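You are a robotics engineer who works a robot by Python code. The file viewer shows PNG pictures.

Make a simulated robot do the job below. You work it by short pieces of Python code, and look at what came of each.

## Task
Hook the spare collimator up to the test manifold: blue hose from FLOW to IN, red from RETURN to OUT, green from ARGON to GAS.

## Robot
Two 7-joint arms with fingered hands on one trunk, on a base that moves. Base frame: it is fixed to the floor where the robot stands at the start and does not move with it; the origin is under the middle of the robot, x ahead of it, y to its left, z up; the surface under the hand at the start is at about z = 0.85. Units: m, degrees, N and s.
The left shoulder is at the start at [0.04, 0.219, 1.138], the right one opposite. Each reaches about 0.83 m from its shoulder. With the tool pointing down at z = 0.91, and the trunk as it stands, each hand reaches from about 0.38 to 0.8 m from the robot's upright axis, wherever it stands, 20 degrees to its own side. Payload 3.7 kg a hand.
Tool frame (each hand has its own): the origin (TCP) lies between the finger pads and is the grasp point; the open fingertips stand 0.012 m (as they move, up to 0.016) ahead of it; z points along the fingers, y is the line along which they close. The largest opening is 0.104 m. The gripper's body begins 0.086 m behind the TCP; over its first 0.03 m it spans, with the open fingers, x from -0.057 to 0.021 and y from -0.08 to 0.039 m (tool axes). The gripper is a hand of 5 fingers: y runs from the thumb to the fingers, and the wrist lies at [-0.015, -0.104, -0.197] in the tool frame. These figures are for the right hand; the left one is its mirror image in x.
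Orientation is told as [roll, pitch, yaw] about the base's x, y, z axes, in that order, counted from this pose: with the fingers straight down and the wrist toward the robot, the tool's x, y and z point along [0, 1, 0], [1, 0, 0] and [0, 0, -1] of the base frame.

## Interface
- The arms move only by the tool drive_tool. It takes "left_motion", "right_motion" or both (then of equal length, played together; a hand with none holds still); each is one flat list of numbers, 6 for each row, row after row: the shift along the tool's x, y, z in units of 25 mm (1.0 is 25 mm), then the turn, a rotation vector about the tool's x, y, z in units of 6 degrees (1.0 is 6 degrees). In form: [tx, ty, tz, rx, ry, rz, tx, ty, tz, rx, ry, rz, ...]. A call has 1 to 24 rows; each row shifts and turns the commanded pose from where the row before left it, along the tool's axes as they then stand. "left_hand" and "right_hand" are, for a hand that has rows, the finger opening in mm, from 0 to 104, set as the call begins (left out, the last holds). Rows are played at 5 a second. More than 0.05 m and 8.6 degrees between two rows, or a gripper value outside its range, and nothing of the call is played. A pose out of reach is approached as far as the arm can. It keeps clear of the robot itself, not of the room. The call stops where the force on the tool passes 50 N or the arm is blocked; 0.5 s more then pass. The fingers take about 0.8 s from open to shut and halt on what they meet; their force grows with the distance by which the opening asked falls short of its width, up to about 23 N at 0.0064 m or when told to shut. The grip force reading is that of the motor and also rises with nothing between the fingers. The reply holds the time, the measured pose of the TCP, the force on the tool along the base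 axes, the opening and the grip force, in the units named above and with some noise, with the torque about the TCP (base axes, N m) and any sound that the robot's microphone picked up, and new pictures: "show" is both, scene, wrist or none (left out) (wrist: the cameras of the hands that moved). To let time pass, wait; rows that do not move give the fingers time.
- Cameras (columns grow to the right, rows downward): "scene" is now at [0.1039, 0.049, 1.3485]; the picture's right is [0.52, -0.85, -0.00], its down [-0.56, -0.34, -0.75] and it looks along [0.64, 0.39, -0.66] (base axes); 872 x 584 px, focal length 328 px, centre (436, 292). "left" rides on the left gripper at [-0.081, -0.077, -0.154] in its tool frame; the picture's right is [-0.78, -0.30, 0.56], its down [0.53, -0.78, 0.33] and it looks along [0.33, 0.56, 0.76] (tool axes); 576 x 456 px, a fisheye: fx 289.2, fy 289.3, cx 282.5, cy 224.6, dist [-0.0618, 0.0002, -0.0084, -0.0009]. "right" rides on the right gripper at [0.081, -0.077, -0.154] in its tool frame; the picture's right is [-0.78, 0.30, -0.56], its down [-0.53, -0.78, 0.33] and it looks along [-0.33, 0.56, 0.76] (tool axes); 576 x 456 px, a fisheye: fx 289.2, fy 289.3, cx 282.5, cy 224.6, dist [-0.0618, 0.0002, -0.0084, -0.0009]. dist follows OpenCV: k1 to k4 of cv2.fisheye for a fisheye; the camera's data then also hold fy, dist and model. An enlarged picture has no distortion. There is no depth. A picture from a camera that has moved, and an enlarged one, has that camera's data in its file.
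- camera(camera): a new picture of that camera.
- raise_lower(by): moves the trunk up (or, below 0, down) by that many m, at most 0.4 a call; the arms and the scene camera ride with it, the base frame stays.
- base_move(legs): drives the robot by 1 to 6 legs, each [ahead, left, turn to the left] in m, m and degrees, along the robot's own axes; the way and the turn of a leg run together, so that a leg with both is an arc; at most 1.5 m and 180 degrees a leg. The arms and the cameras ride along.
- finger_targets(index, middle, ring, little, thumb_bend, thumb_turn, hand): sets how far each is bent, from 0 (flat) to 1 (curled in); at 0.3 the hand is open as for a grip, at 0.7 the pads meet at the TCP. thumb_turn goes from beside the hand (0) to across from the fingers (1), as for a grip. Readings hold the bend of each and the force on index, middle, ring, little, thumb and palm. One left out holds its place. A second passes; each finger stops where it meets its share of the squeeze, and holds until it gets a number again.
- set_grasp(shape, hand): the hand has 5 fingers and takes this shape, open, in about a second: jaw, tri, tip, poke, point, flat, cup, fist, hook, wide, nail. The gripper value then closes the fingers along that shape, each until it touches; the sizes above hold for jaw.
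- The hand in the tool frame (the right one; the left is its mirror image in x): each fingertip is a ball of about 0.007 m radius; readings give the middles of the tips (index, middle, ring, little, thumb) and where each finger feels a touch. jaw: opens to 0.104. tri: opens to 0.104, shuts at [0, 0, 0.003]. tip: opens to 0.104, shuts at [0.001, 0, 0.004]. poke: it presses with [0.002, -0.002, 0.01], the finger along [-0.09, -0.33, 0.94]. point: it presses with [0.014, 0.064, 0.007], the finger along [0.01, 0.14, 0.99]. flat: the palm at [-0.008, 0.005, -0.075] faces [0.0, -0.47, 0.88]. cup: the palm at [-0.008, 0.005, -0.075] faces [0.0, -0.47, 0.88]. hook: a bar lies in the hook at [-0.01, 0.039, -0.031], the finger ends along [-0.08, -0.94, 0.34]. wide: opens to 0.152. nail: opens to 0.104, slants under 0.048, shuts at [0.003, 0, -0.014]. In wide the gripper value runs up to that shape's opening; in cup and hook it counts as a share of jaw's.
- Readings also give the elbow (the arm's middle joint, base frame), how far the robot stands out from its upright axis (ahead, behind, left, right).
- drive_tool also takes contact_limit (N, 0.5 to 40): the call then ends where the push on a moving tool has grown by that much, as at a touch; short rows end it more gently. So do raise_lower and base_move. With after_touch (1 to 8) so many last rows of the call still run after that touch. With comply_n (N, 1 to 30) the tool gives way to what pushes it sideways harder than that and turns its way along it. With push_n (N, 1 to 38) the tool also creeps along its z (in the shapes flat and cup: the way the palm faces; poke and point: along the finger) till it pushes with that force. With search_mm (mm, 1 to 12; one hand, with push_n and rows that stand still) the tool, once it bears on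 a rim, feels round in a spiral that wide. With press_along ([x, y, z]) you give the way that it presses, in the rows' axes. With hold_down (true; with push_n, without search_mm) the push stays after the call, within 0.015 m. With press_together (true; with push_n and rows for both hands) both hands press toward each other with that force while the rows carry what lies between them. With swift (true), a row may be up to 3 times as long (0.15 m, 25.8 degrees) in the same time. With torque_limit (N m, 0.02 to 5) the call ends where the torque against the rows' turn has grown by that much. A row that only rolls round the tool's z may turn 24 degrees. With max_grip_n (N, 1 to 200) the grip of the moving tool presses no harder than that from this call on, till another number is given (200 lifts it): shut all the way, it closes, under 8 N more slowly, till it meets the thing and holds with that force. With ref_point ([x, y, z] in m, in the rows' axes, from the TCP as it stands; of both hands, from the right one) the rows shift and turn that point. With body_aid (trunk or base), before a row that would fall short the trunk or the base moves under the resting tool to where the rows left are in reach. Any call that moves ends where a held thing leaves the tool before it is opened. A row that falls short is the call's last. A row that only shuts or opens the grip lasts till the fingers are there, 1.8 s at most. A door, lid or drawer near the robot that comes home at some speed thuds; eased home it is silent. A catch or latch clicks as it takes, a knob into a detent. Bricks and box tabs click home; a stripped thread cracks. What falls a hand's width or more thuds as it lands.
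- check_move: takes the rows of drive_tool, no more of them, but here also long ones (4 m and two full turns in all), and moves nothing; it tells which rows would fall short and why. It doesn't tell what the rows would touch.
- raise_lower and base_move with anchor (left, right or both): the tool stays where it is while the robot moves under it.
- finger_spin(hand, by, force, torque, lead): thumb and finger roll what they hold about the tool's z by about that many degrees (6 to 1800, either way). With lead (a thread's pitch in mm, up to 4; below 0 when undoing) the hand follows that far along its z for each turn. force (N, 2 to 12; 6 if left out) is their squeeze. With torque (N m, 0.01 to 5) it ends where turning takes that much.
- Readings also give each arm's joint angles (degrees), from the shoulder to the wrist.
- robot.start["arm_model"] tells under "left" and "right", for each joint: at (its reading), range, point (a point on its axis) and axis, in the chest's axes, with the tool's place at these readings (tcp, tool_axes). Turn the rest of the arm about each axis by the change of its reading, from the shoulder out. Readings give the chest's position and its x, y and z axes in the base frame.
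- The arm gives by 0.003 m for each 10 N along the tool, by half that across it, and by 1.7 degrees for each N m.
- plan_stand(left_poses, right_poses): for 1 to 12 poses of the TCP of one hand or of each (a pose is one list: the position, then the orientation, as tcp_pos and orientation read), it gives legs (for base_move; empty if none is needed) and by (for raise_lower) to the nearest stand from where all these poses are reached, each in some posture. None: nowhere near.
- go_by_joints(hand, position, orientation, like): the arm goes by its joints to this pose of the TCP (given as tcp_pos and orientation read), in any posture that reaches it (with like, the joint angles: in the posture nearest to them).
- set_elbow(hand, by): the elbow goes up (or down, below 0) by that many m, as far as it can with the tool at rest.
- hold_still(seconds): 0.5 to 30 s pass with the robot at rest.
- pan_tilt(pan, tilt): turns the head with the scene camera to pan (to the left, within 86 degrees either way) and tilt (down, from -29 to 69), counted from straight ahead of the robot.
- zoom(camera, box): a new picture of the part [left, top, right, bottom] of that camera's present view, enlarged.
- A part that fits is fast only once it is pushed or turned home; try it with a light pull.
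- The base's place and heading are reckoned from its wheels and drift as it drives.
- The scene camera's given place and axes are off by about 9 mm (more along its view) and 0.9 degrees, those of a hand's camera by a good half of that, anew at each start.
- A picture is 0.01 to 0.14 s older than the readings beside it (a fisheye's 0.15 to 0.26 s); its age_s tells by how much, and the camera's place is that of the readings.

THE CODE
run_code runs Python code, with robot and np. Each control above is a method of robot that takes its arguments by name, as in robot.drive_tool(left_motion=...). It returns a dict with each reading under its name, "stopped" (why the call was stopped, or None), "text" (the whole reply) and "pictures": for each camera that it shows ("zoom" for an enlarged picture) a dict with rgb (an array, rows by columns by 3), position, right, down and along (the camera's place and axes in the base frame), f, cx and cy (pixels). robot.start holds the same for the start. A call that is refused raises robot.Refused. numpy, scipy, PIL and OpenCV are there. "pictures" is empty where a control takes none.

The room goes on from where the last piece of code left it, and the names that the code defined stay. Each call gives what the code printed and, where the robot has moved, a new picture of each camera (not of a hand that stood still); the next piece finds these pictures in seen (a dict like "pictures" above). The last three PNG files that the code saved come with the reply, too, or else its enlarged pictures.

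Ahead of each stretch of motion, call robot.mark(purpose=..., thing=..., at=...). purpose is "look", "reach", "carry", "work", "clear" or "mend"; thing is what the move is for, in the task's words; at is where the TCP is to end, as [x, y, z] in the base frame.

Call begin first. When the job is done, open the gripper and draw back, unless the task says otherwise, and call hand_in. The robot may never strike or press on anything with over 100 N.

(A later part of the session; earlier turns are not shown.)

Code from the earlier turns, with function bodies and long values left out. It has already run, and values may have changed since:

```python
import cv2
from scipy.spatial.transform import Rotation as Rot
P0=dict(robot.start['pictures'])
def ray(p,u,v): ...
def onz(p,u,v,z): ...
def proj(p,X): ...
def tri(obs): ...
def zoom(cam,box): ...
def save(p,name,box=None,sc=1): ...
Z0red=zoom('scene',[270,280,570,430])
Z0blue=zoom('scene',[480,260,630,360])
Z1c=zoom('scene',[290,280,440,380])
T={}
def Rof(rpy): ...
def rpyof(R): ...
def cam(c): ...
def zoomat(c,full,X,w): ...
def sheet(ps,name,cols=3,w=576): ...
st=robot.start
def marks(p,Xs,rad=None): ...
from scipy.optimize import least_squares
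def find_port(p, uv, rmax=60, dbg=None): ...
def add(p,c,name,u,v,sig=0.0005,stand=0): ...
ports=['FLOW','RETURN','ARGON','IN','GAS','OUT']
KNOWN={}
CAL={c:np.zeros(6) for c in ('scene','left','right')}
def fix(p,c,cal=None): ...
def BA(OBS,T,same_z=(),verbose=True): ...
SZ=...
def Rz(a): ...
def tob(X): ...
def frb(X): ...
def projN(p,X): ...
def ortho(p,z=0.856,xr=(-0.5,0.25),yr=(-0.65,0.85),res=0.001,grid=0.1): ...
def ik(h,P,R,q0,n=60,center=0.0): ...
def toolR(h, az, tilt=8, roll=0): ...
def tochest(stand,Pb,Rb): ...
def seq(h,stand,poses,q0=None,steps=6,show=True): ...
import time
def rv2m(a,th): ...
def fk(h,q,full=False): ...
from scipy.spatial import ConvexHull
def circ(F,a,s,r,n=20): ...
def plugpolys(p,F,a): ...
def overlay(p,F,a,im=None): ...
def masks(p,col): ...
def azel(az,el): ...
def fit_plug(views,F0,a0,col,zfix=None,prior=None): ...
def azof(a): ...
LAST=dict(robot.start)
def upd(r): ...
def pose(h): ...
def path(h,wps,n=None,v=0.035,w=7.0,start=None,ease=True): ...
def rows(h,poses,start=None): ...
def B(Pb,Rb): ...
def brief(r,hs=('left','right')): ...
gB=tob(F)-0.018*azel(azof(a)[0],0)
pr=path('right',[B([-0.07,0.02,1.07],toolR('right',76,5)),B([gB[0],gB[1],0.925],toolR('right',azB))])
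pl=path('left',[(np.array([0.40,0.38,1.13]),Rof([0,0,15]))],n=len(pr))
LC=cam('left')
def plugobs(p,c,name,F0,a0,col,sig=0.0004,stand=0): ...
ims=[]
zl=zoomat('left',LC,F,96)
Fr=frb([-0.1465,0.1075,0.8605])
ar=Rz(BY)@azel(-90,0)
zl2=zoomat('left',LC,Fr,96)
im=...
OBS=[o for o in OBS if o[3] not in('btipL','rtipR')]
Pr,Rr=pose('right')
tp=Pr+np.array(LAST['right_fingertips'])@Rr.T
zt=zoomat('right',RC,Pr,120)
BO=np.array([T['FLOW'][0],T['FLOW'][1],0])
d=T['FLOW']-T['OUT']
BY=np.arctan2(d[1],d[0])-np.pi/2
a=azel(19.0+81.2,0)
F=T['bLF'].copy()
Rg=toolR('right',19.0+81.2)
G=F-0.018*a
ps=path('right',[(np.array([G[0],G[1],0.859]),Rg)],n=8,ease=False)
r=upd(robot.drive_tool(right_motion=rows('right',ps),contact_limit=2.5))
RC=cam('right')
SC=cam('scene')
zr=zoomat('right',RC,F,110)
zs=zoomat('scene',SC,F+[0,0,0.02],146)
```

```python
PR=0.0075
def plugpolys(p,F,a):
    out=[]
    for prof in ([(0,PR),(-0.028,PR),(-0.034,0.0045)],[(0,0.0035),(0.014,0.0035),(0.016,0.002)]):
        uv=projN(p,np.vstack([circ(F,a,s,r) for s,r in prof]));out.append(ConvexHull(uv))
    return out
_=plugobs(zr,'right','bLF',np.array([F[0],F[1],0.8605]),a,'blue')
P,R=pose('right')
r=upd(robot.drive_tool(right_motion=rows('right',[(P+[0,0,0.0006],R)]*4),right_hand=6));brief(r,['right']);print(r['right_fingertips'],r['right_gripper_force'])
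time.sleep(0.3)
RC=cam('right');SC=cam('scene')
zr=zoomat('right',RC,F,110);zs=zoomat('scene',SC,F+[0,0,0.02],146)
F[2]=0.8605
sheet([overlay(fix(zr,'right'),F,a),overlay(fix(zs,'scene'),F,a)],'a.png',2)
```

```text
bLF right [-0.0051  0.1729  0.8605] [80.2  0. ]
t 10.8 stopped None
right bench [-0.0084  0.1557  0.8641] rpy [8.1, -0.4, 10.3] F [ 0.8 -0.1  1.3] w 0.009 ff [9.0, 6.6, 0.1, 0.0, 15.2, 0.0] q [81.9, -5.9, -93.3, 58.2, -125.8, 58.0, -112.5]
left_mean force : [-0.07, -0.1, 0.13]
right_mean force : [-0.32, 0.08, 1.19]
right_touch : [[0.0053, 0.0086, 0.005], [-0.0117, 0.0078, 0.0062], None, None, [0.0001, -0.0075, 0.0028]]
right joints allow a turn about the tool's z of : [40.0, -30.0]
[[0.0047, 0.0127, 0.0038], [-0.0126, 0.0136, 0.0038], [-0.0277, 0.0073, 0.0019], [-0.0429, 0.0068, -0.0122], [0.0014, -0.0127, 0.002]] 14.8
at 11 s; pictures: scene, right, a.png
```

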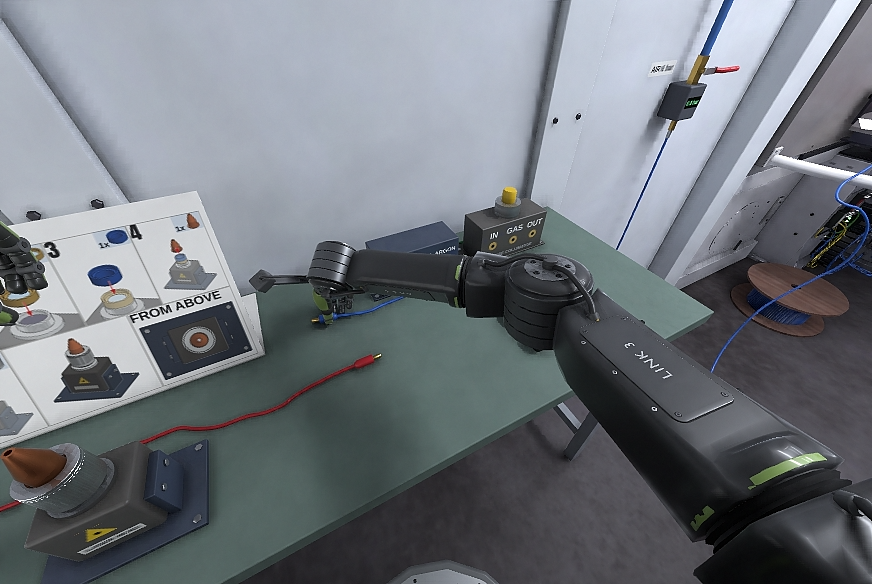

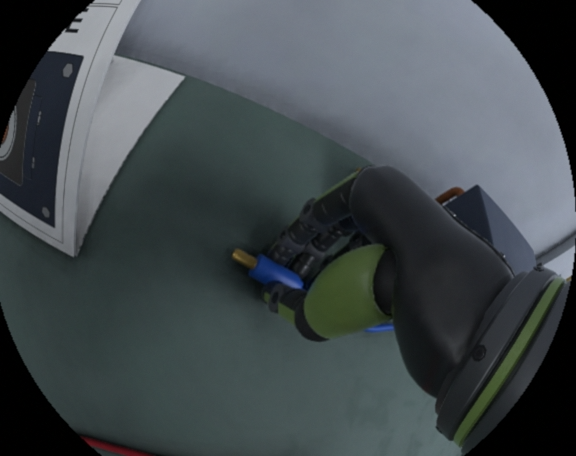

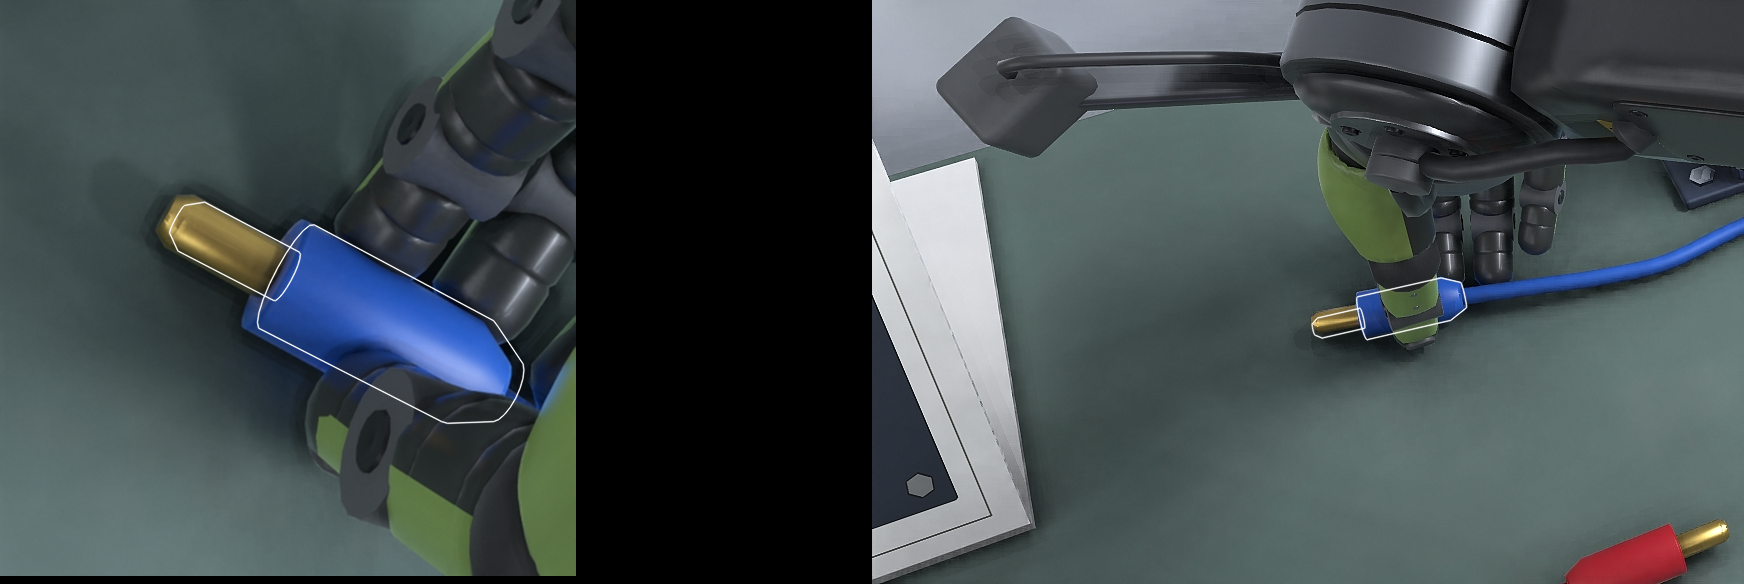

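```python
Ff,af=fit_plug([fix(zr,'right'),fix(zs,'scene')],F,a,'blue');P,R=pose('right')
Ft,at=R.T@(Ff-P),R.T@af;print('in tool',Ft,at,azof(af))
Rp=toolR('right',0,8,25);Pp=np.array([-0.068,0,0.9025])-Rp@Ft
p0=tob(P)
ps=path('right',[B(p0+[-0.006,0,0.035],toolR('right',79)),B([-0.085,0.085,0.925],toolR('right',40,8,12)),B(Pp,Rp)],v=0.025)
print(len(ps),robot.check_move(right_motion=rows('right',ps))['text'])
robot.mark(purpose='carry',thing='blue hose to FLOW',at=list(frb(Pp)))
r=upd(robot.drive_tool(right_motion=rows('right',ps)));brief(r,['right']);print(r['right_fingertips'],r['right_gripper_force'])
time.sleep(0.4)
P,R=pose('right');F=P+R@Ft;a=R@at
RC=cam('right');SC=cam('scene');LC=cam('left')
M=(F+T['FLOW'])/2
zr=zoomat('right',RC,M,130);zs=zoomat('scene',SC,M,146);zl=zoomat('left',LC,M,50)
def ov(p,F,a,Xs=()):
    q=fix(p,p['cam']);return overlay(q,F,a,marks(q,Xs))
sheet([ov(z,F,a,[T[k] for k in ports]) for z in (zr,zl,zs)],'a.png',2)
```

```text
in tool [ 0.0168 -0.0012  0.0032] [ 0.9911 -0.1218 -0.0544] (np.float64(88.36832724295074), np.float64(11.108710281148017))
15 every row is in reach
right fingertips at the last pose, as now bent (base frame): [[0.578, -0.031, 0.893], [0.562, -0.036, 0.891], [0.545, -0.037, 0.894], [0.531, -0.046, 0.904], [0.567, -0.012, 0.905]]
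t 14.3 stopped None
right bench [-0.0858 -0.0005  0.9029] rpy [7.5, 25.2, -71.2] F [ 0.1  0.3 -0.5] w 0.0043 ff [1.7, 1.0, 0.1, 0.0, 3.5, 0.1] q [82.5, 11.6, -80.7, 70.3, -112.8, 97.3, -48.6]
right_touch : [[0.0064, 0.0056, 0.0071], [-0.01, 0.0037, 0.0061], None, None, [-0.0004, -0.0115, 0.0058]]
right joints allow a turn about the tool's z of : [50.0, -100.0]
[[0.0057, 0.0102, 0.0042], [-0.0109, 0.01, 0.0038], [-0.027, 0.0034, 0.0002], [-0.0434, 0.0046, -0.0125], [0.0012, -0.0182, 0.0036]] 1.0
at 14 s; pictures: scene, right, a.png
```

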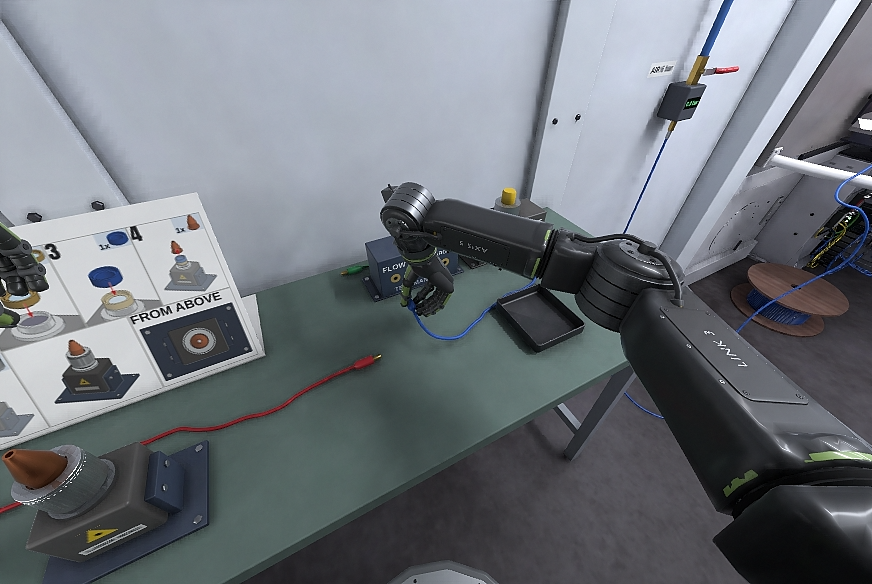

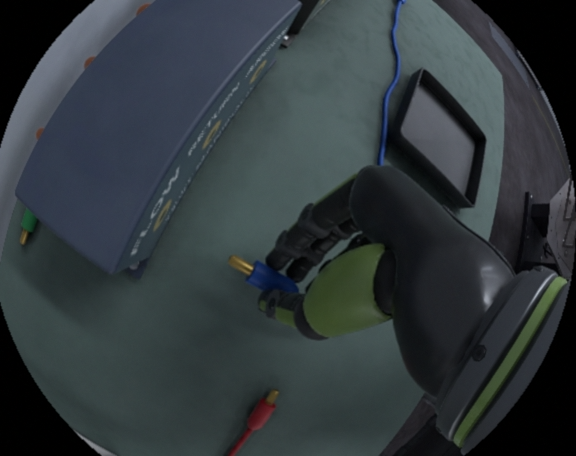

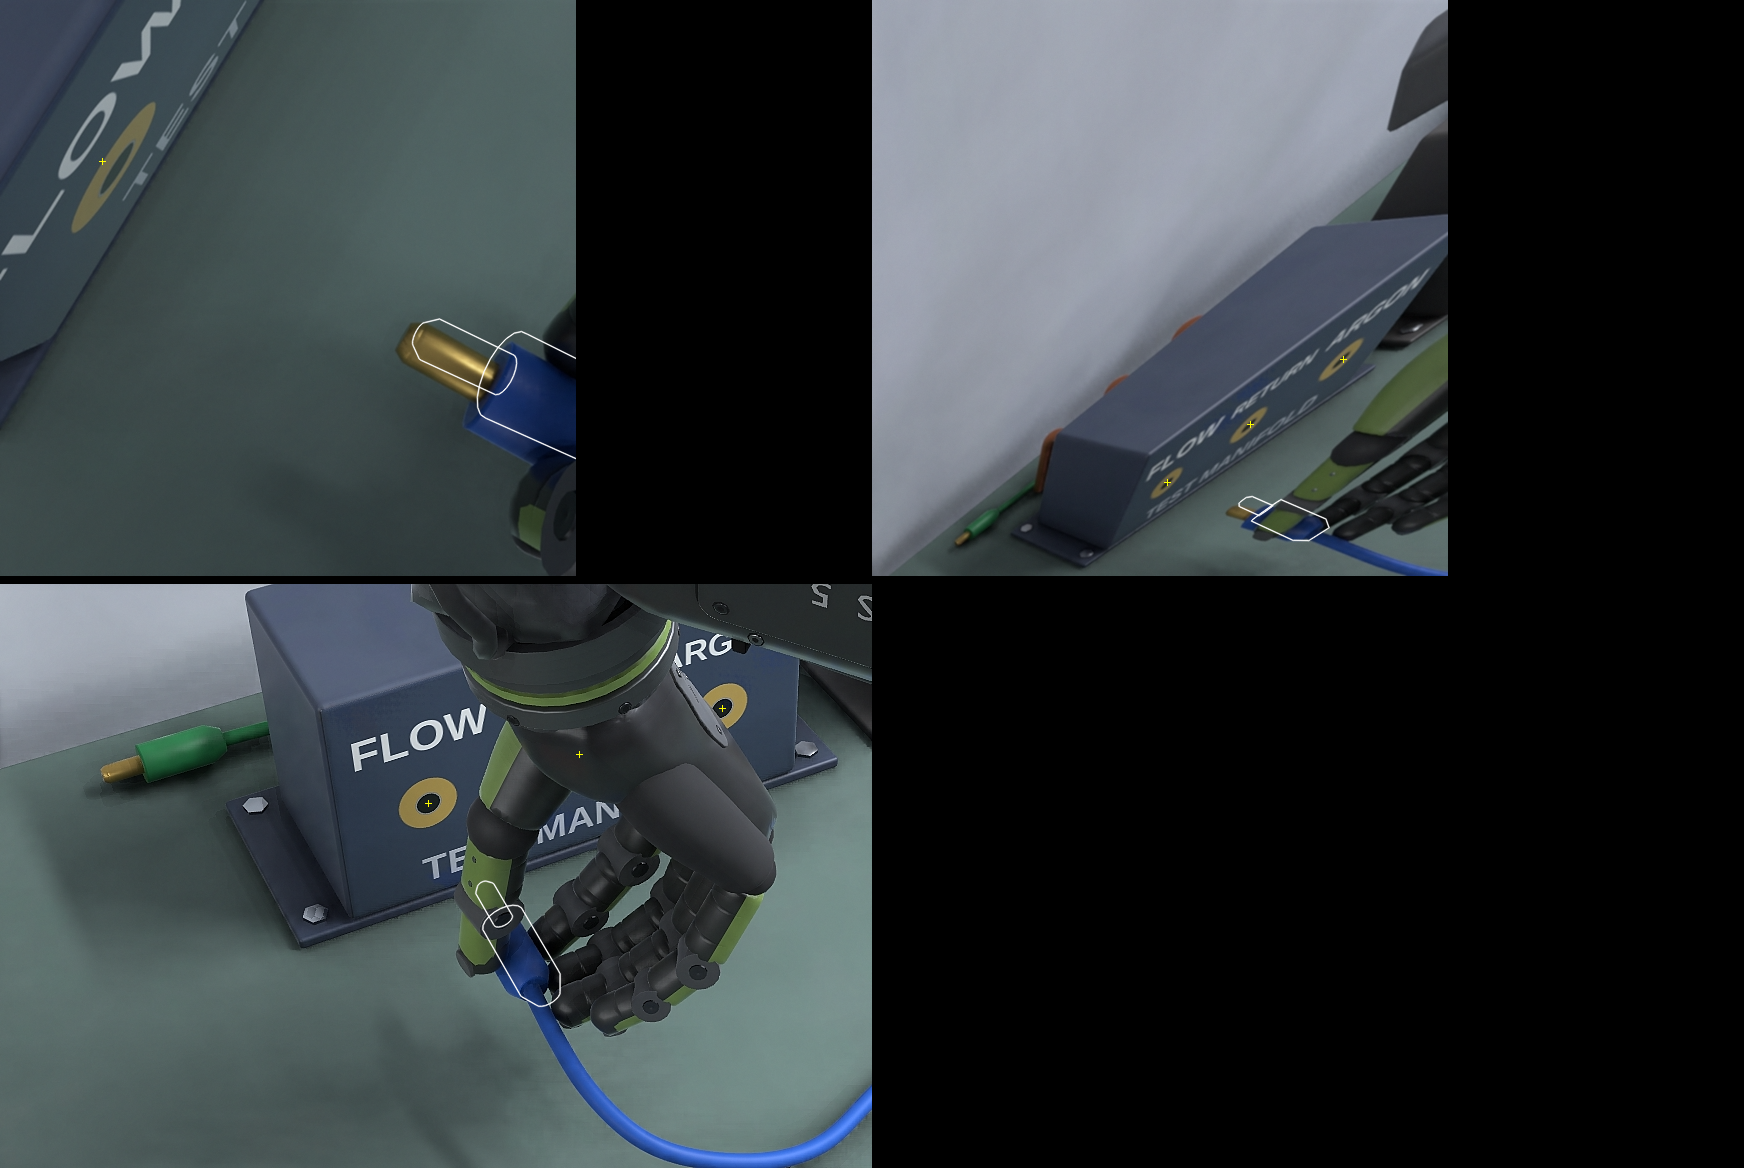

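```python
def camintool(p,P,R): A=np.array([p['right'],p['down'],p['along']]).T;return R.T@(p['position']-P),R.T@A
P,R=pose('right');print(*camintool(RC,P,R),sep='\n')
print(*camintool(P0['right'],np.array(st['right_tcp_pos']),Rof(st['right_orientation'])),sep='\n')
print(RC['position'],zr['position'],cam('right')['position'])
def portobs(c,full,names,w=60,stand=0,sig=0.0004,tol=0.008,doadd=True):
    out=[]
    for n in names:
        z=zoomat(c,fix(full,c),T[n],w);q=fix(z,c);uv=proj(q,T[n]);sc=q['f']/((T[n]-q['position'])@q['along'])
        if not(0<uv[0]<z['rgb'].shape[1] and 0<uv[1]<z['rgb'].shape[0]): print(n,'out of view');continue
        b=find_port(z,uv,int(sc*0.024))
        if b is None or b[0]>tol*sc: print(n,c,'not found');continue
        uv2=(b[1]+b[2])/2+0.5;print(n,c,'off mm',np.round((uv2-uv)/sc*1000,2),'ring-hole',np.round((b[1]-b[2])/sc*1000,2),'areas',b[3],b[4])
        if doadd: add(z,c,n,*uv2,sig,stand)
        out.append((n,z,uv2))
    return out
o1=portobs('right',RC,ports[:3],70);o2=portobs('scene',SC,['FLOW','ARGON'],146);o3=portobs('left',LC,ports[:3],30)
sheet([marks(fix(z,z['cam']),[T[n]]) for n,z,_ in o1+o3],'a.png',3)
```

```text
[ 0.0804 -0.076  -0.1549]
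[[-0.7769 -0.5342 -0.3334]
 [ 0.2959 -0.7771  0.5555]
 [-0.5558  0.3329  0.7617]]
[ 0.0819 -0.0771 -0.1536]
[[-0.7772 -0.5339 -0.3331]
 [ 0.2962 -0.7773  0.555 ]
 [-0.5552  0.3327  0.7623]]
[ 0.626  -0.0039  1.0837] [ 0.626  -0.0039  1.0837] [ 0.626  -0.0039  1.0837]
FLOW right off mm [1.85 1.04] ring-hole [-0.47 -0.17] areas 7804 1404
RETURN right off mm [2.31 1.79] ring-hole [-0.38 -0.31] areas 6852 1236
ARGON right off mm [2.7  1.68] ring-hole [-0.29 -0.42] areas 3871 662
FLOW scene off mm [0.04 0.21] ring-hole [-0.17 -0.26] areas 2189 413
ARGON scene not found
FLOW left off mm [-0.48  0.6 ] ring-hole [-0.22 -0.37] areas 3052 546
RETURN left off mm [-0.92  1.02] ring-hole [-0.23 -0.27] areas 521 52
ARGON left off mm [-1.5   0.98] ring-hole [-0.19 -0.37] areas 747 84
at 14 s; pictures: a.png
```

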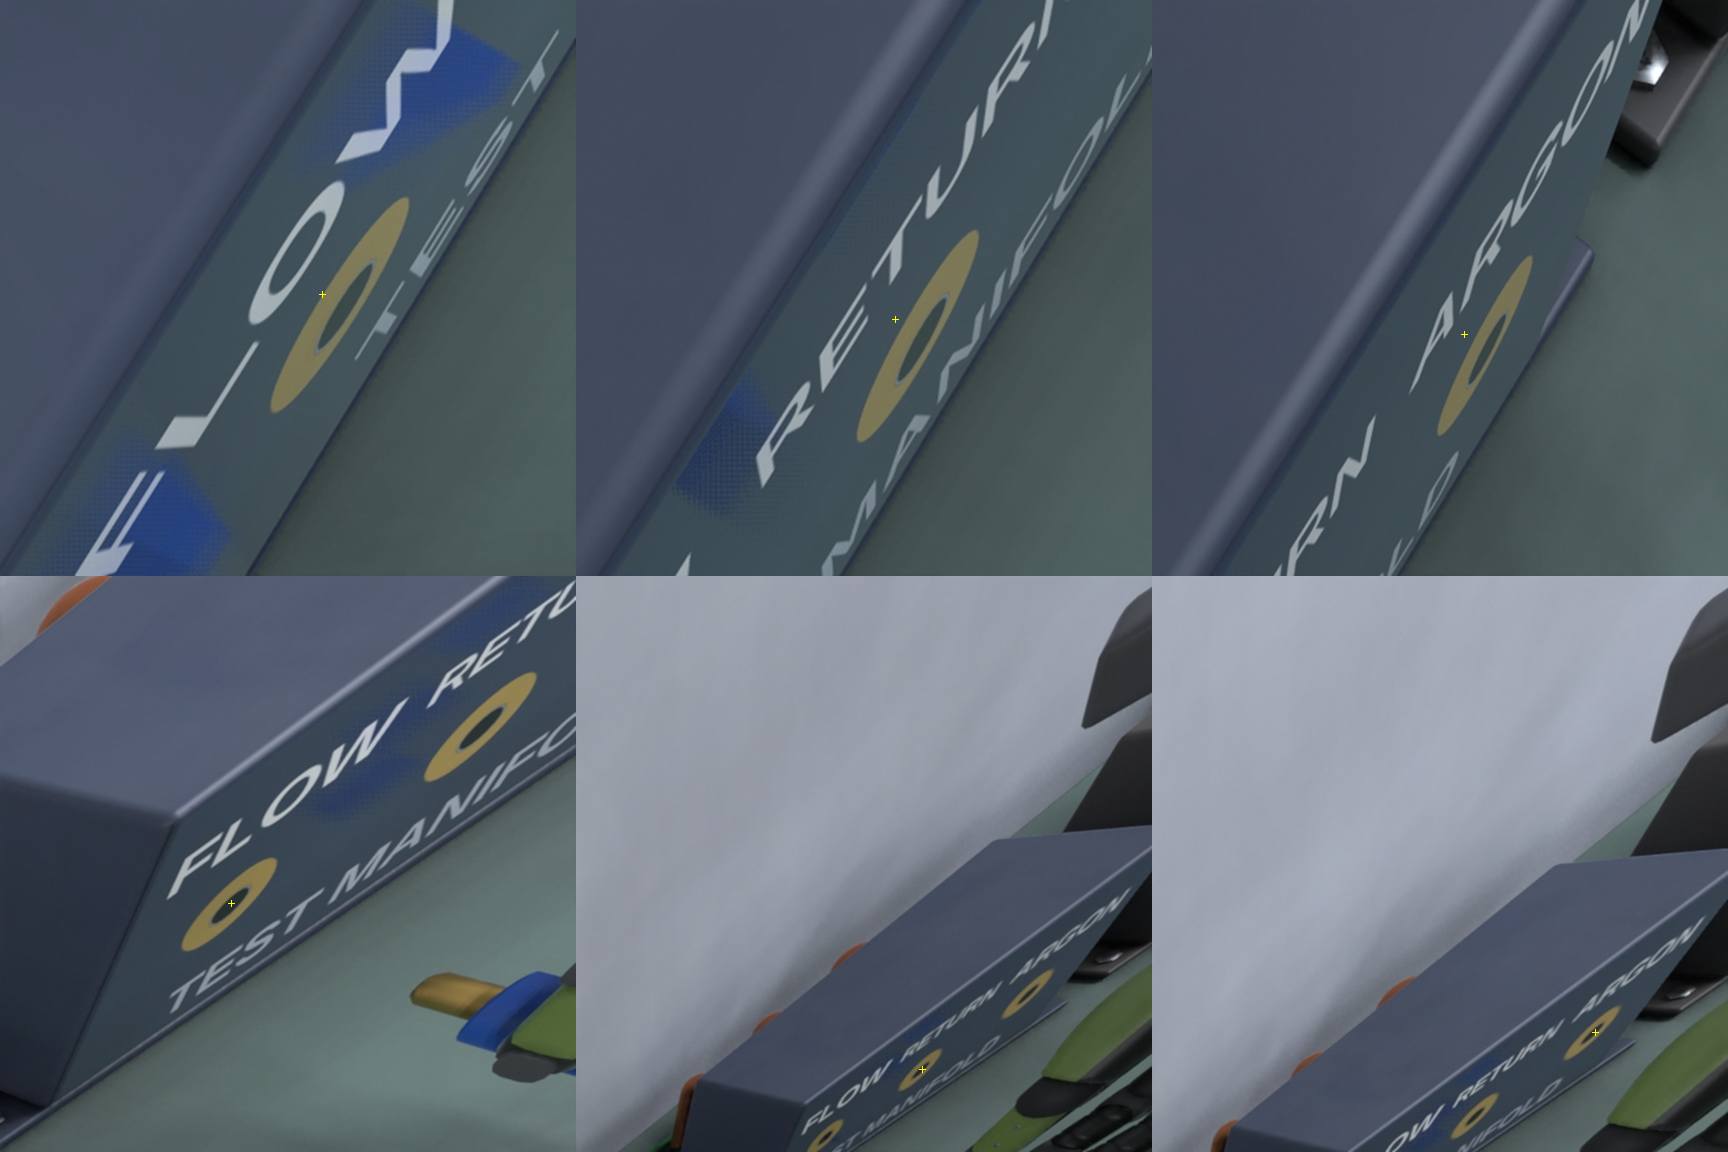

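```python
CT={'right':(np.array([0.0811,-0.0768,-0.154]),Rot.from_matrix(np.array([[-0.7771,-0.534,-0.3332],[0.2961,-0.7772,0.5552],[-0.5555,0.3328,0.762]])).as_matrix())}
Mx=np.diag([-1,1,1.]);CT['left']=(Mx@CT['right'][0],Mx@CT['right'][1]@np.diag([-1,1,1.]))
def tcp_from(p,h):
    A=Rot.from_matrix(np.array([p['right'],p['down'],p['along']]).T).as_matrix();R=A@CT[h][1].T;return p['position']-R@CT[h][0],R
print(tcp_from(LC,'left')[0],pose('left')[0],rpyof(tcp_from(LC,'left')[1]),LAST['left_orientation'])
ZP={}
def BA(OBS,T,same_z=(),verbose=True):
    names=sorted({o[3] for o in OBS if o[3] not in KNOWN});cs=['scene','left','right']
    O=[];AA=[];DC=[]
    for p,c,s,n,u,v,sg in OBS:
        o,d=ray(p,u,v);A=np.array([p['right'],p['down'],p['along']]).T
        dc=np.linalg.solve(A,d);U,_,Vt=np.linalg.svd(A);O.append(o);AA.append(U@Vt);DC.append(dc/np.linalg.norm(dc))
    O,AA,DC=map(np.array,(O,AA,DC));ci=np.array([cs.index(o[1]) for o in OBS]);si=np.array([o[2] for o in OBS]);sg=np.array([o[6] for o in OBS]);ns=si.max()
    for s in range(ns+1): STD.setdefault(s,np.zeros(3))
    n0=18+3*ns
    def res(x):
        cal=x[:18].reshape(3,6);X={n:x[n0+3*i:n0+3+3*i] for i,n in enumerate(names)};X.update(KNOWN);S=np.vstack([np.zeros(3),x[18:n0].reshape(-1,3)])
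        Rm=Rot.from_rotvec(cal[:,3:]).as_matrix();d=np.einsum('nij,njk,nk->ni',AA,Rm[ci],DC);o=O+np.einsum('nij,nj->ni',AA,cal[ci,:3])
        Q=np.array([Rz(s[2]) for s in S])[si];W=np.einsum('nij,nj->ni',Q,np.array([X[o_[3]] for o_ in OBS])-PIV)+PIV+np.c_[S[si,:2],np.zeros(len(si))]
        w=W-o;r=list(((w-d*(w*d).sum(1)[:,None])/sg[:,None]).ravel())
        r+=list(cal[0]/[.006,.006,.012,.01,.01,.01])
        for c in (1,2): r+=list(cal[c]/[.003,.003,.006,.006,.006,.006])
        for grp,s_ in same_z:
            z=np.array([X[n][2] for n in grp]);r+=list((z-z.mean())/s_)
        for n,(z,s_) in ZP.items(): r.append((X[n][2]-z)/s_)
        for g in (ports[:3],ports[3:]):
            r+=list((X[g[0]]+X[g[2]]-2*X[g[1]])/0.0001);r.append((np.linalg.norm(X[g[0]]-X[g[2]])-0.12)/0.0002)
        r+=list(S[1:].ravel()/0.1)
        return np.array(r)
    x0=np.concatenate([CAL[c] for c in cs]+[STD[s] for s in range(1,ns+1)]+[T[n] for n in names])
    sol=least_squares(res,x0,loss='soft_l1',x_scale=0.01);x=sol.x
    sd=np.sqrt(np.diag(np.linalg.inv(sol.jac.T@sol.jac)))
    for i,c in enumerate(cs): CAL[c]=x[6*i:6*i+6]; print(c,np.round(CAL[c][:3]*1000,1),np.round(np.degrees(CAL[c][3:]),2),'sd',np.round(sd[6*i:6*i+3]*1000,1),np.round(np.degrees(sd[6*i+3:6*i+6]),2))
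    for s in range(1,ns+1): STD[s]=x[15+3*s:18+3*s];print('stand',s,STD[s][:2]*1000,np.degrees(STD[s][2]))
    rr=res(x)
    for i,n in enumerate(names):
        T[n]=x[n0+3*i:n0+3+3*i]
        if verbose and (n in ports or n[1] in 'LR'): print(n,T[n],np.round(sd[n0+3*i:n0+3+3*i]*1000,1),[o[1][0]+str(round(float(np.linalg.norm(rr[3*j:3*j+3])*o[6]*1000),1)) for j,o in enumerate(OBS) if o[3]==n])
STD={0:np.zeros(3)};PIV=np.array([0.7,-0.15,0]);CUR=0
def W(n): s=STD[CUR];return Rz(s[2])@(T[n]-PIV)+PIV+[s[0],s[1],0]
def setframe():
    global BO,BY
    BO=W('FLOW')*[1,1,0];d=W('FLOW')-W('OUT');BY=np.arctan2(d[1],d[0])-np.pi/2
ZP['bLF']=(0.8604,0.0005)
BA(OBS,T,SZ);setframe();print(np.degrees(BY),[tob(T[k]) for k in ports])
zr=zoomat('right',RC,F,96);zl=zoomat('left',LC,F,26)
Ff,af=fit_plug([fix(zr,'right'),fix(zl,'left'),fix(zs,'scene')],F+[0,0.003,0],a,'blue');P,R=tcp_from(RC,'right')
print('in tool',R.T@(Ff-P),R.T@af,azof(af),tob(Ff))
sheet([ov(z,Ff,af) for z in (zr,zl,zs)],'a.png',3)
```

```text
[0.3996 0.3796 1.1285] [0.3997 0.3807 1.1299] [ 0.1301 -0.1526 15.0808] [0.1, 0.0, 15.0]
scene [ -5.3   3.2 -13. ] [-0.47 -0.09  0.39] sd [1.  1.1 0.6] [0.1  0.09 0.04]
left [ 1.2  0.6 -6.1] [-0.2   0.64  0.05] sd [1.2 1.2 2.1] [0.18 0.24 0.09]
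right [-0.   1.3  3.5] [ 0.05 -0.03 -0.15] sd [0.8 0.8 0.8] [0.12 0.1  0.08]
ARGON [ 0.6875 -0.1066  0.9028] [0.6 0.5 0.8] ['s0.3', 's0.2', 'r0.3', 'l0.8', 'r0.7', 'l0.3']
FLOW [0.6485 0.0068 0.9028] [0.6 0.5 0.8] ['s0.5', 's0.1', 'r0.2', 'l0.4', 'r0.2', 's0.2', 'l0.2']
GAS [ 0.7504 -0.2861  0.9028] [0.9 0.8 1. ] ['s0.2', 's0.3', 'r0.0', 'l0.5']
IN [ 0.7307 -0.2294  0.9028] [0.9 0.7 1. ] ['s0.2', 's0.3', 'r0.1', 'l0.5']
OUT [ 0.7701 -0.3428  0.9028] [0.9 0.8 1. ] ['s0.4', 's0.2', 'r0.2']
RETURN [ 0.668  -0.0499  0.9028] [0.6 0.5 0.8] ['s0.3', 's0.1', 'r0.2', 'l0.9', 'r0.3', 'l0.2']
bLF [0.5878 0.1679 0.861 ] [0.7 0.5 0.8] ['r0.1', 's0.1', 's0.5', 'l1.1', 's0.0', 'r0.8']
rRF [0.4746 0.0613 0.8612] [0.8 0.5 1. ] ['s0.2', 's0.4', 'l0.8']
19.173247715395963 [array([0.    , 0.    , 0.9028]), array([-0.0002, -0.06  ,  0.9028]), array([-0.0004, -0.1199,  0.9028]), array([ 0.    , -0.2501,  0.9028]), array([ 0.    , -0.3101,  0.9028]), array([ 0.    , -0.3701,  0.9028])]
in tool [ 0.0177 -0.0028  0.009 ] [0.9839 0.0668 0.166 ] (np.float64(-2.955614906441447), np.float64(-3.5205517735529224)) [-0.0664  0.0028  0.8985]
at 14 s; pictures: none, as the robot has not moved
```

View /workdir/runs/start0/a.png

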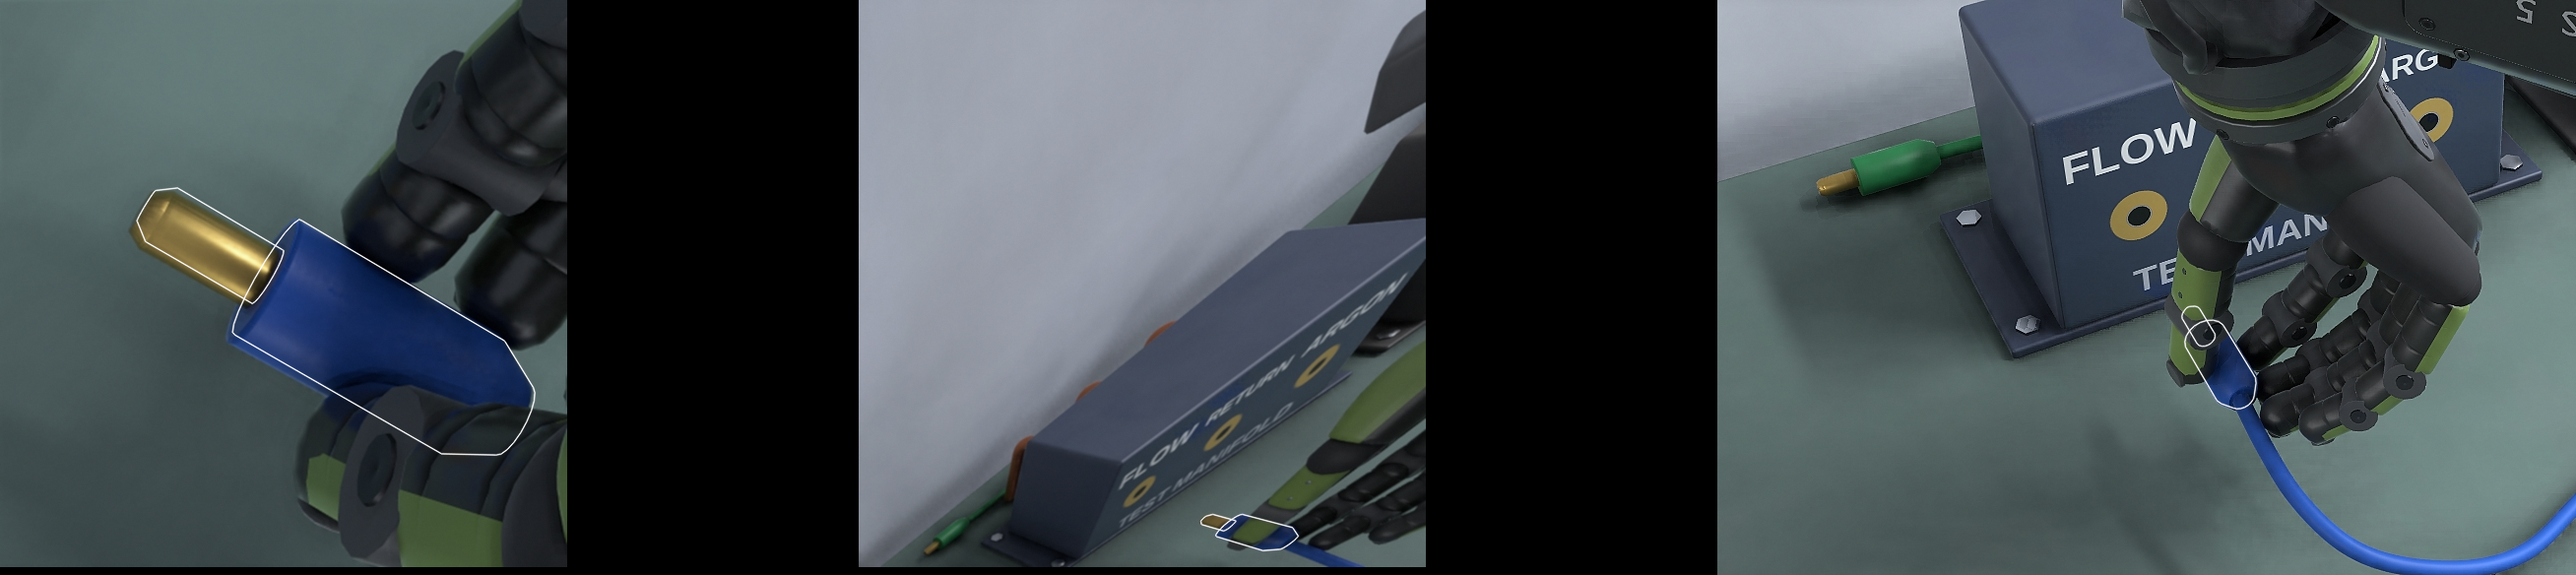

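```python
def align(h,Ft,at,Fb,Rnom):
    # tool pose that puts the plug's front at Fb (bench) with the pin along +X
    a=Rnom@at;x=np.array([1.,0,0]);c=np.cross(a,x);Rb=Rot.from_rotvec(c/max(np.linalg.norm(c),1e-9)*np.arccos(np.clip(a@x,-1,1))).as_matrix()@Rnom
    return B(np.array(Fb)-Rb@Ft,Rb)
Ft,at=R.T@(Ff-P),R.T@af
tg=align('right',Ft,at,[-0.045,0,0.9028],Rp)
ps=path('right',[tg],n=5,start=(P,R))
r=upd(robot.drive_tool(right_motion=rows('right',ps,start=(P,R)),right_hand=0,max_grip_n=15));brief(r,['right']);print(r['right_fingertips'],r['right_gripper_force'],r['right_bend'])
time.sleep(0.4)
def bestzoom(c,full,X,want=1700):
    best=None
    for w in ((146,) if c=='scene' else (96,60,40,30,20,12)):
        try: z=zoomat(c,fix(full,c),X,w)
        except robot.Refused as e: continue
        u,v=proj(fix(z,c),X)
        if not(60<u<z['rgb'].shape[1]-60 and 60<v<z['rgb'].shape[0]-60): continue
        if best is None or z['f']>best['f']: best=z
        if z['f']>=want: break
    return best
def inhand(h,col,Ft,at,others=('scene',),name='a.png',extra=()):
    full={c:cam(c) for c in (h,)+tuple(others)};P,R=tcp_from(full[h],h);F=P+R@Ft;a=R@at
    zs=[z for z in (bestzoom(c,full[c],F,1400) for c in full) if z is not None]
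    Ff,af=fit_plug([fix(z,z['cam']) for z in zs],F,a,col)
    print('f',[round(z['f']) for z in zs],'in tool',R.T@(Ff-P),R.T@af,'bench',tob(Ff),'tip',tob(Ff+0.016*af),np.round(azof(af),1))
    ims=[]
    for z in zs:
        im=ov(z,Ff,af,[W(k) for k in ports]+list(extra));u,v=proj(fix(z,z['cam']),Ff);w=int(min(576,z['f']/np.linalg.norm(Ff-z['position'])*0.11))
        l=int(np.clip(u-w/2,0,im.shape[1]-w));t=int(np.clip(v-w/2,0,im.shape[0]-w));ims.append(cv2.resize(im[t:t+w,l:l+w],(576,576),interpolation=cv2.INTER_CUBIC))
    sheet(ims,name,3)
    return R.T@(Ff-P),R.T@af,P,R
Ft,at,P,R=inhand('right','blue',Ft,at,('scene','left'))
```

```text
t 15.6 stopped None
right bench [-0.0619 -0.0057  0.9071] rpy [11.2, 24.8, -66.8] F [-0.5  0.2 -0.2] w 0.0023 ff [10.2, 5.0, 0.0, 0.0, 14.6, 0.1] q [83.1, 10.9, -81.1, 67.3, -114.8, 93.1, -52.8]
right_touch : [[0.0051, 0.0056, 0.0061], [-0.0104, 0.006, 0.0057], None, None, [0.0005, -0.0084, 0.0055]]
right joints allow a turn about the tool's z of : [40.0, -100.0]
[[0.0055, 0.0095, 0.0041], [-0.0108, 0.0101, 0.0053], [-0.0286, 0.002, 0.0007], [-0.0426, 0.0037, -0.0123], [0.0009, -0.0138, 0.0032]] 14.6 [0.66, 0.67, 0.71, 0.71, 0.67, 1.0]
f [1613, 1959, 2149] in tool [ 0.0186 -0.0008  0.0088] [0.9852 0.1204 0.1222] bench [-0.0439 -0.002   0.9025] tip [-0.0279 -0.003   0.9028] [-3.7  0.8]
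at 16 s; pictures: scene, right, a.png
```

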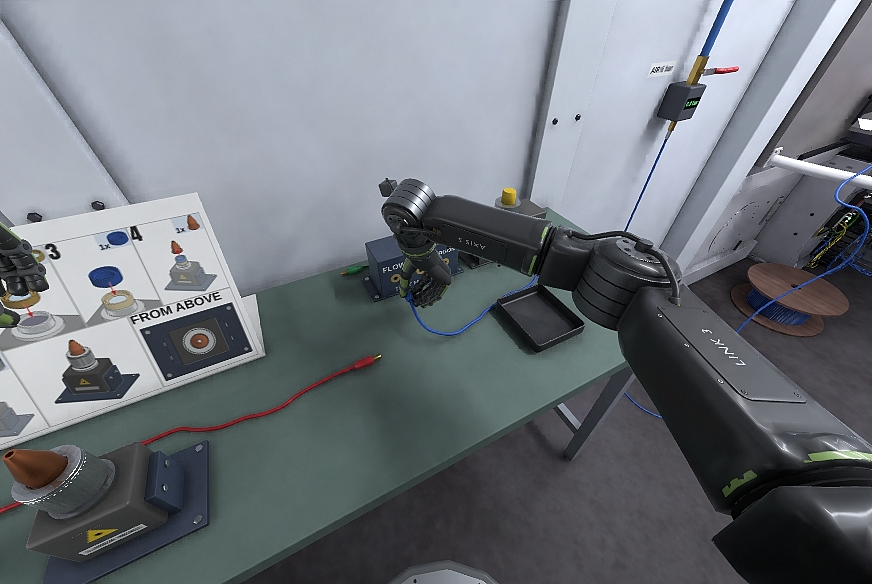

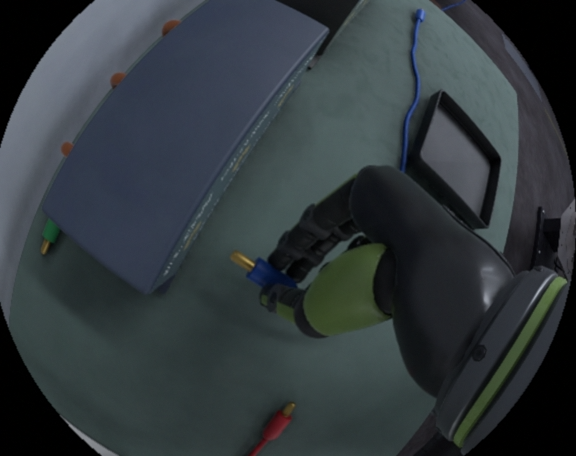

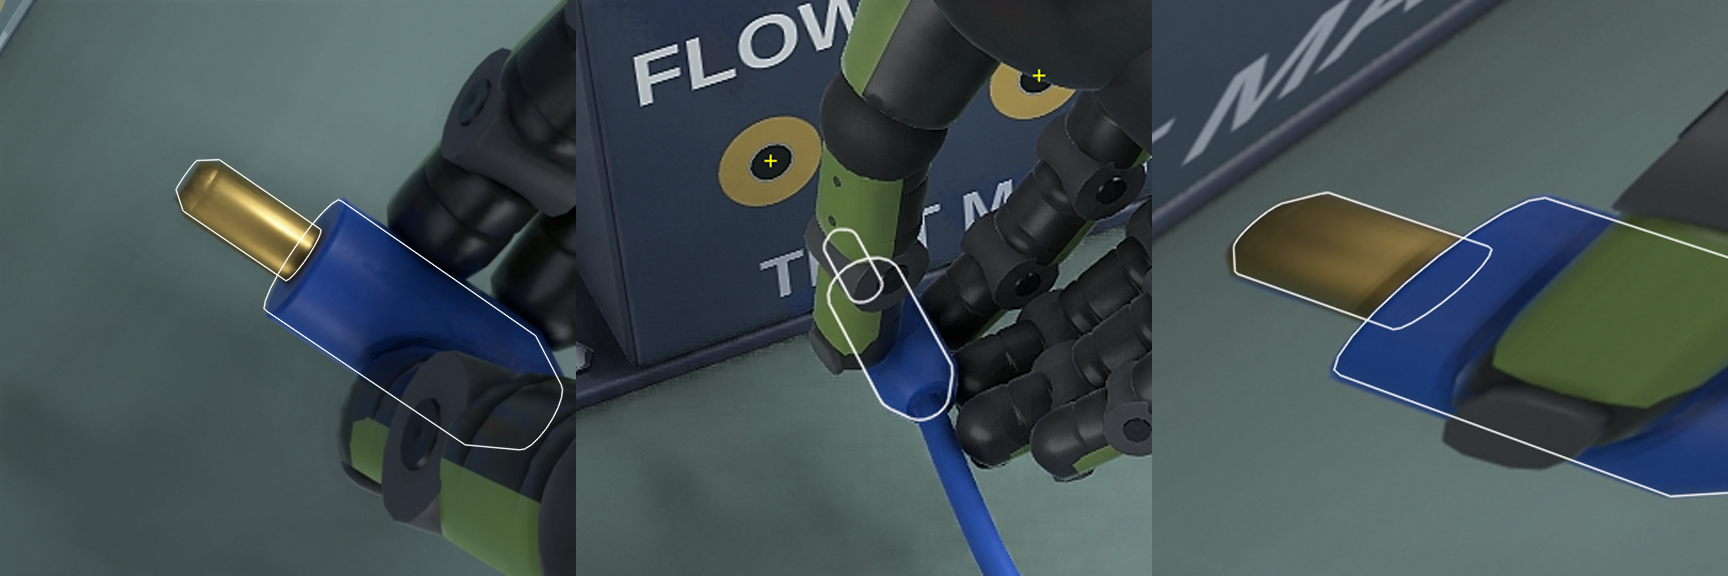

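```python
Rb=Rz(BY).T@R
at2=at+np.array([0,-0.015,0]);at2/=np.linalg.norm(at2);Ft2=Ft+0.016*(at-at2)
tg=align('right',Ft2,at2,[-0.0195,0,0.9028],Rb)
ps=path('right',[tg],n=4,start=(P,R))
r=upd(robot.drive_tool(right_motion=rows('right',ps,start=(P,R))));brief(r,['right'])
time.sleep(0.4)
Ft,at,P,R=inhand('right','blue',Ft,at,('scene','left'));print(tob(P),tob(tg[0]))
```

```text
t 17.1 stopped None
right bench [-0.0382 -0.0037  0.9047] rpy [10.1, 25.2, -64.2] F [ 0.5  0.7 -0.1] w 0.0023 ff [10.2, 5.0, 0.1, 0.0, 14.5, 0.0] q [84.1, 5.9, -81.2, 56.2, -113.9, 90.7, -61.5]
right_touch : [[0.0051, 0.0055, 0.0057], [-0.0111, 0.0047, 0.0061], None, None, [-0.0003, -0.0085, 0.0058]]
right joints allow a turn about the tool's z of : [20.0, -100.0]
f [1618, 1959, 1541] in tool [ 0.0139 -0.0013  0.0078] [0.9874 0.1026 0.1202] bench [-0.0248  0.0009  0.9016] tip [-0.0088  0.0009  0.9017] [-0.   0.3]
[-0.0393 -0.0042  0.9059] [-0.0388 -0.0051  0.9075]
at 17 s; pictures: scene, right, a.png
```

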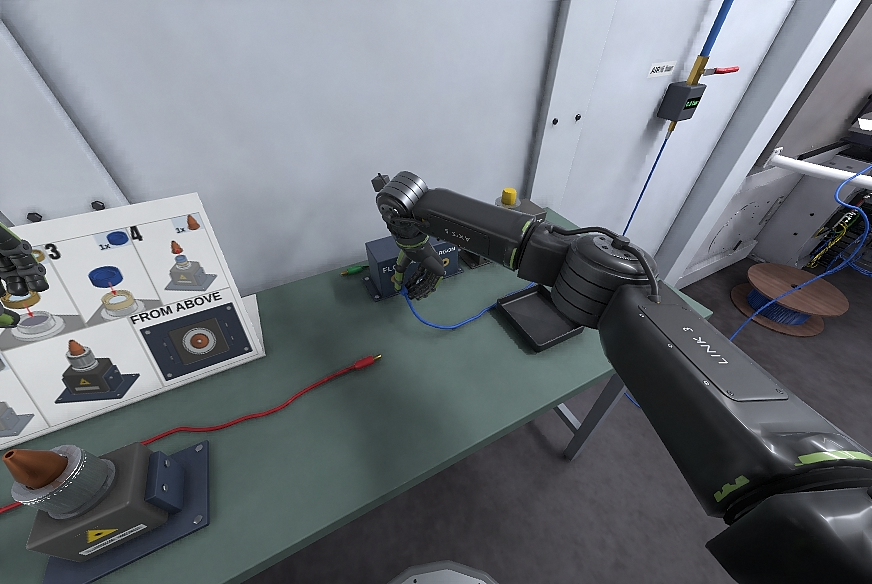

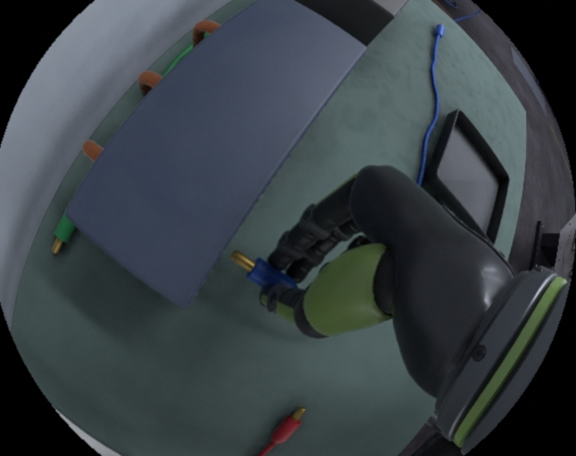

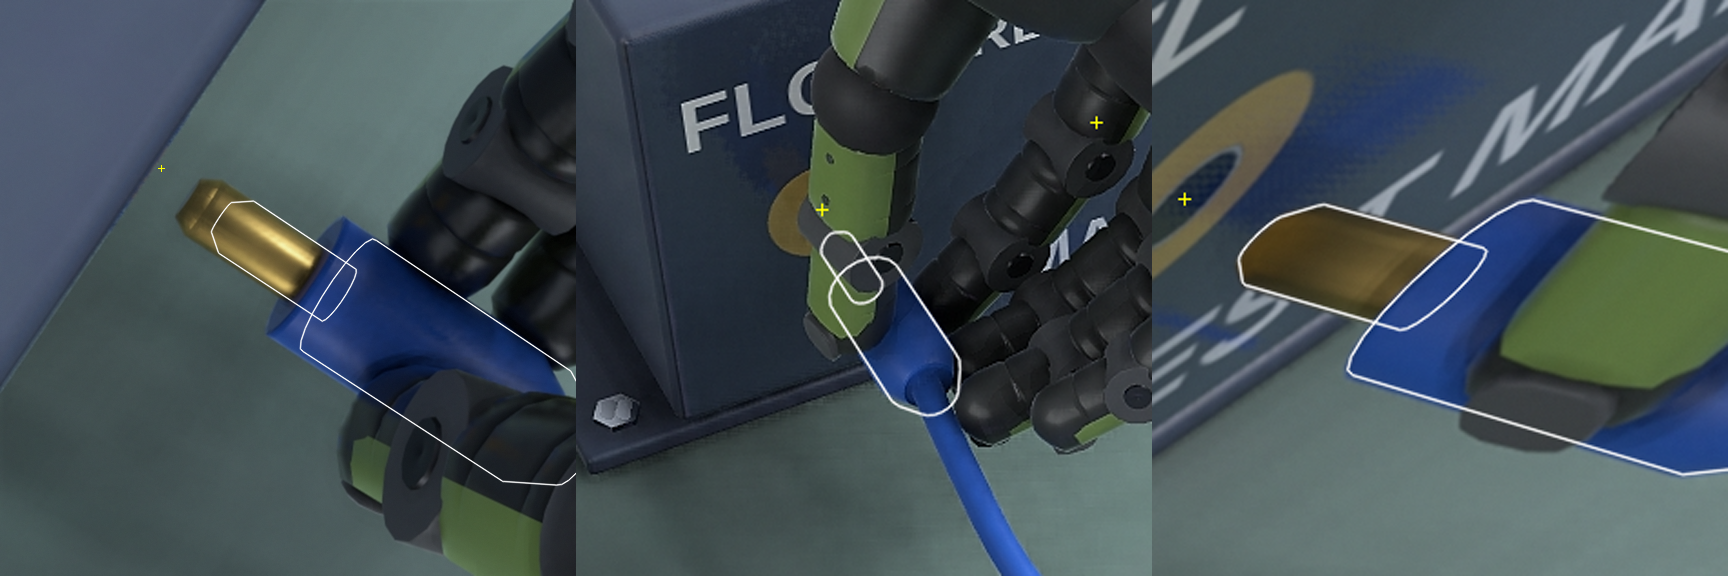

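```python
r=upd(robot.hold_still(seconds=0.5));brief(r,['right'])
Ft,at,P,R=inhand('right','blue',Ft2,at2,('scene','left'));print(tob(P),tob(tg[0]))
```

```text
t 17.6 stopped None
right bench [-0.0382 -0.0039  0.9049] rpy [10.3, 25.2, -64.2] F [-0.3  0.2  0.4] w 0.0023 ff [10.1, 5.1, 0.0, 0.0, 14.5, 0.0] q [84.1, 6.0, -81.2, 56.4, -113.9, 90.6, -61.3]
left_mean force : [-0.1, 0.07, 0.01]
right_mean force : [0.0, 0.23, 0.01]
right_touch : [[0.0053, 0.0057, 0.0055], [-0.0109, 0.0054, 0.0064], None, None, [-0.0001, -0.0088, 0.0056]]
f [1622, 1959, 1541] in tool [ 0.0184 -0.0007  0.0089] [0.9899 0.0744 0.1207] bench [-0.0206  0.0003  0.9007] tip [-0.0046  0.0007  0.901 ] [1.5 1.1]
[-0.0398 -0.005   0.9054] [-0.0388 -0.0051  0.9075]
at 18 s; pictures: scene, a.png
```

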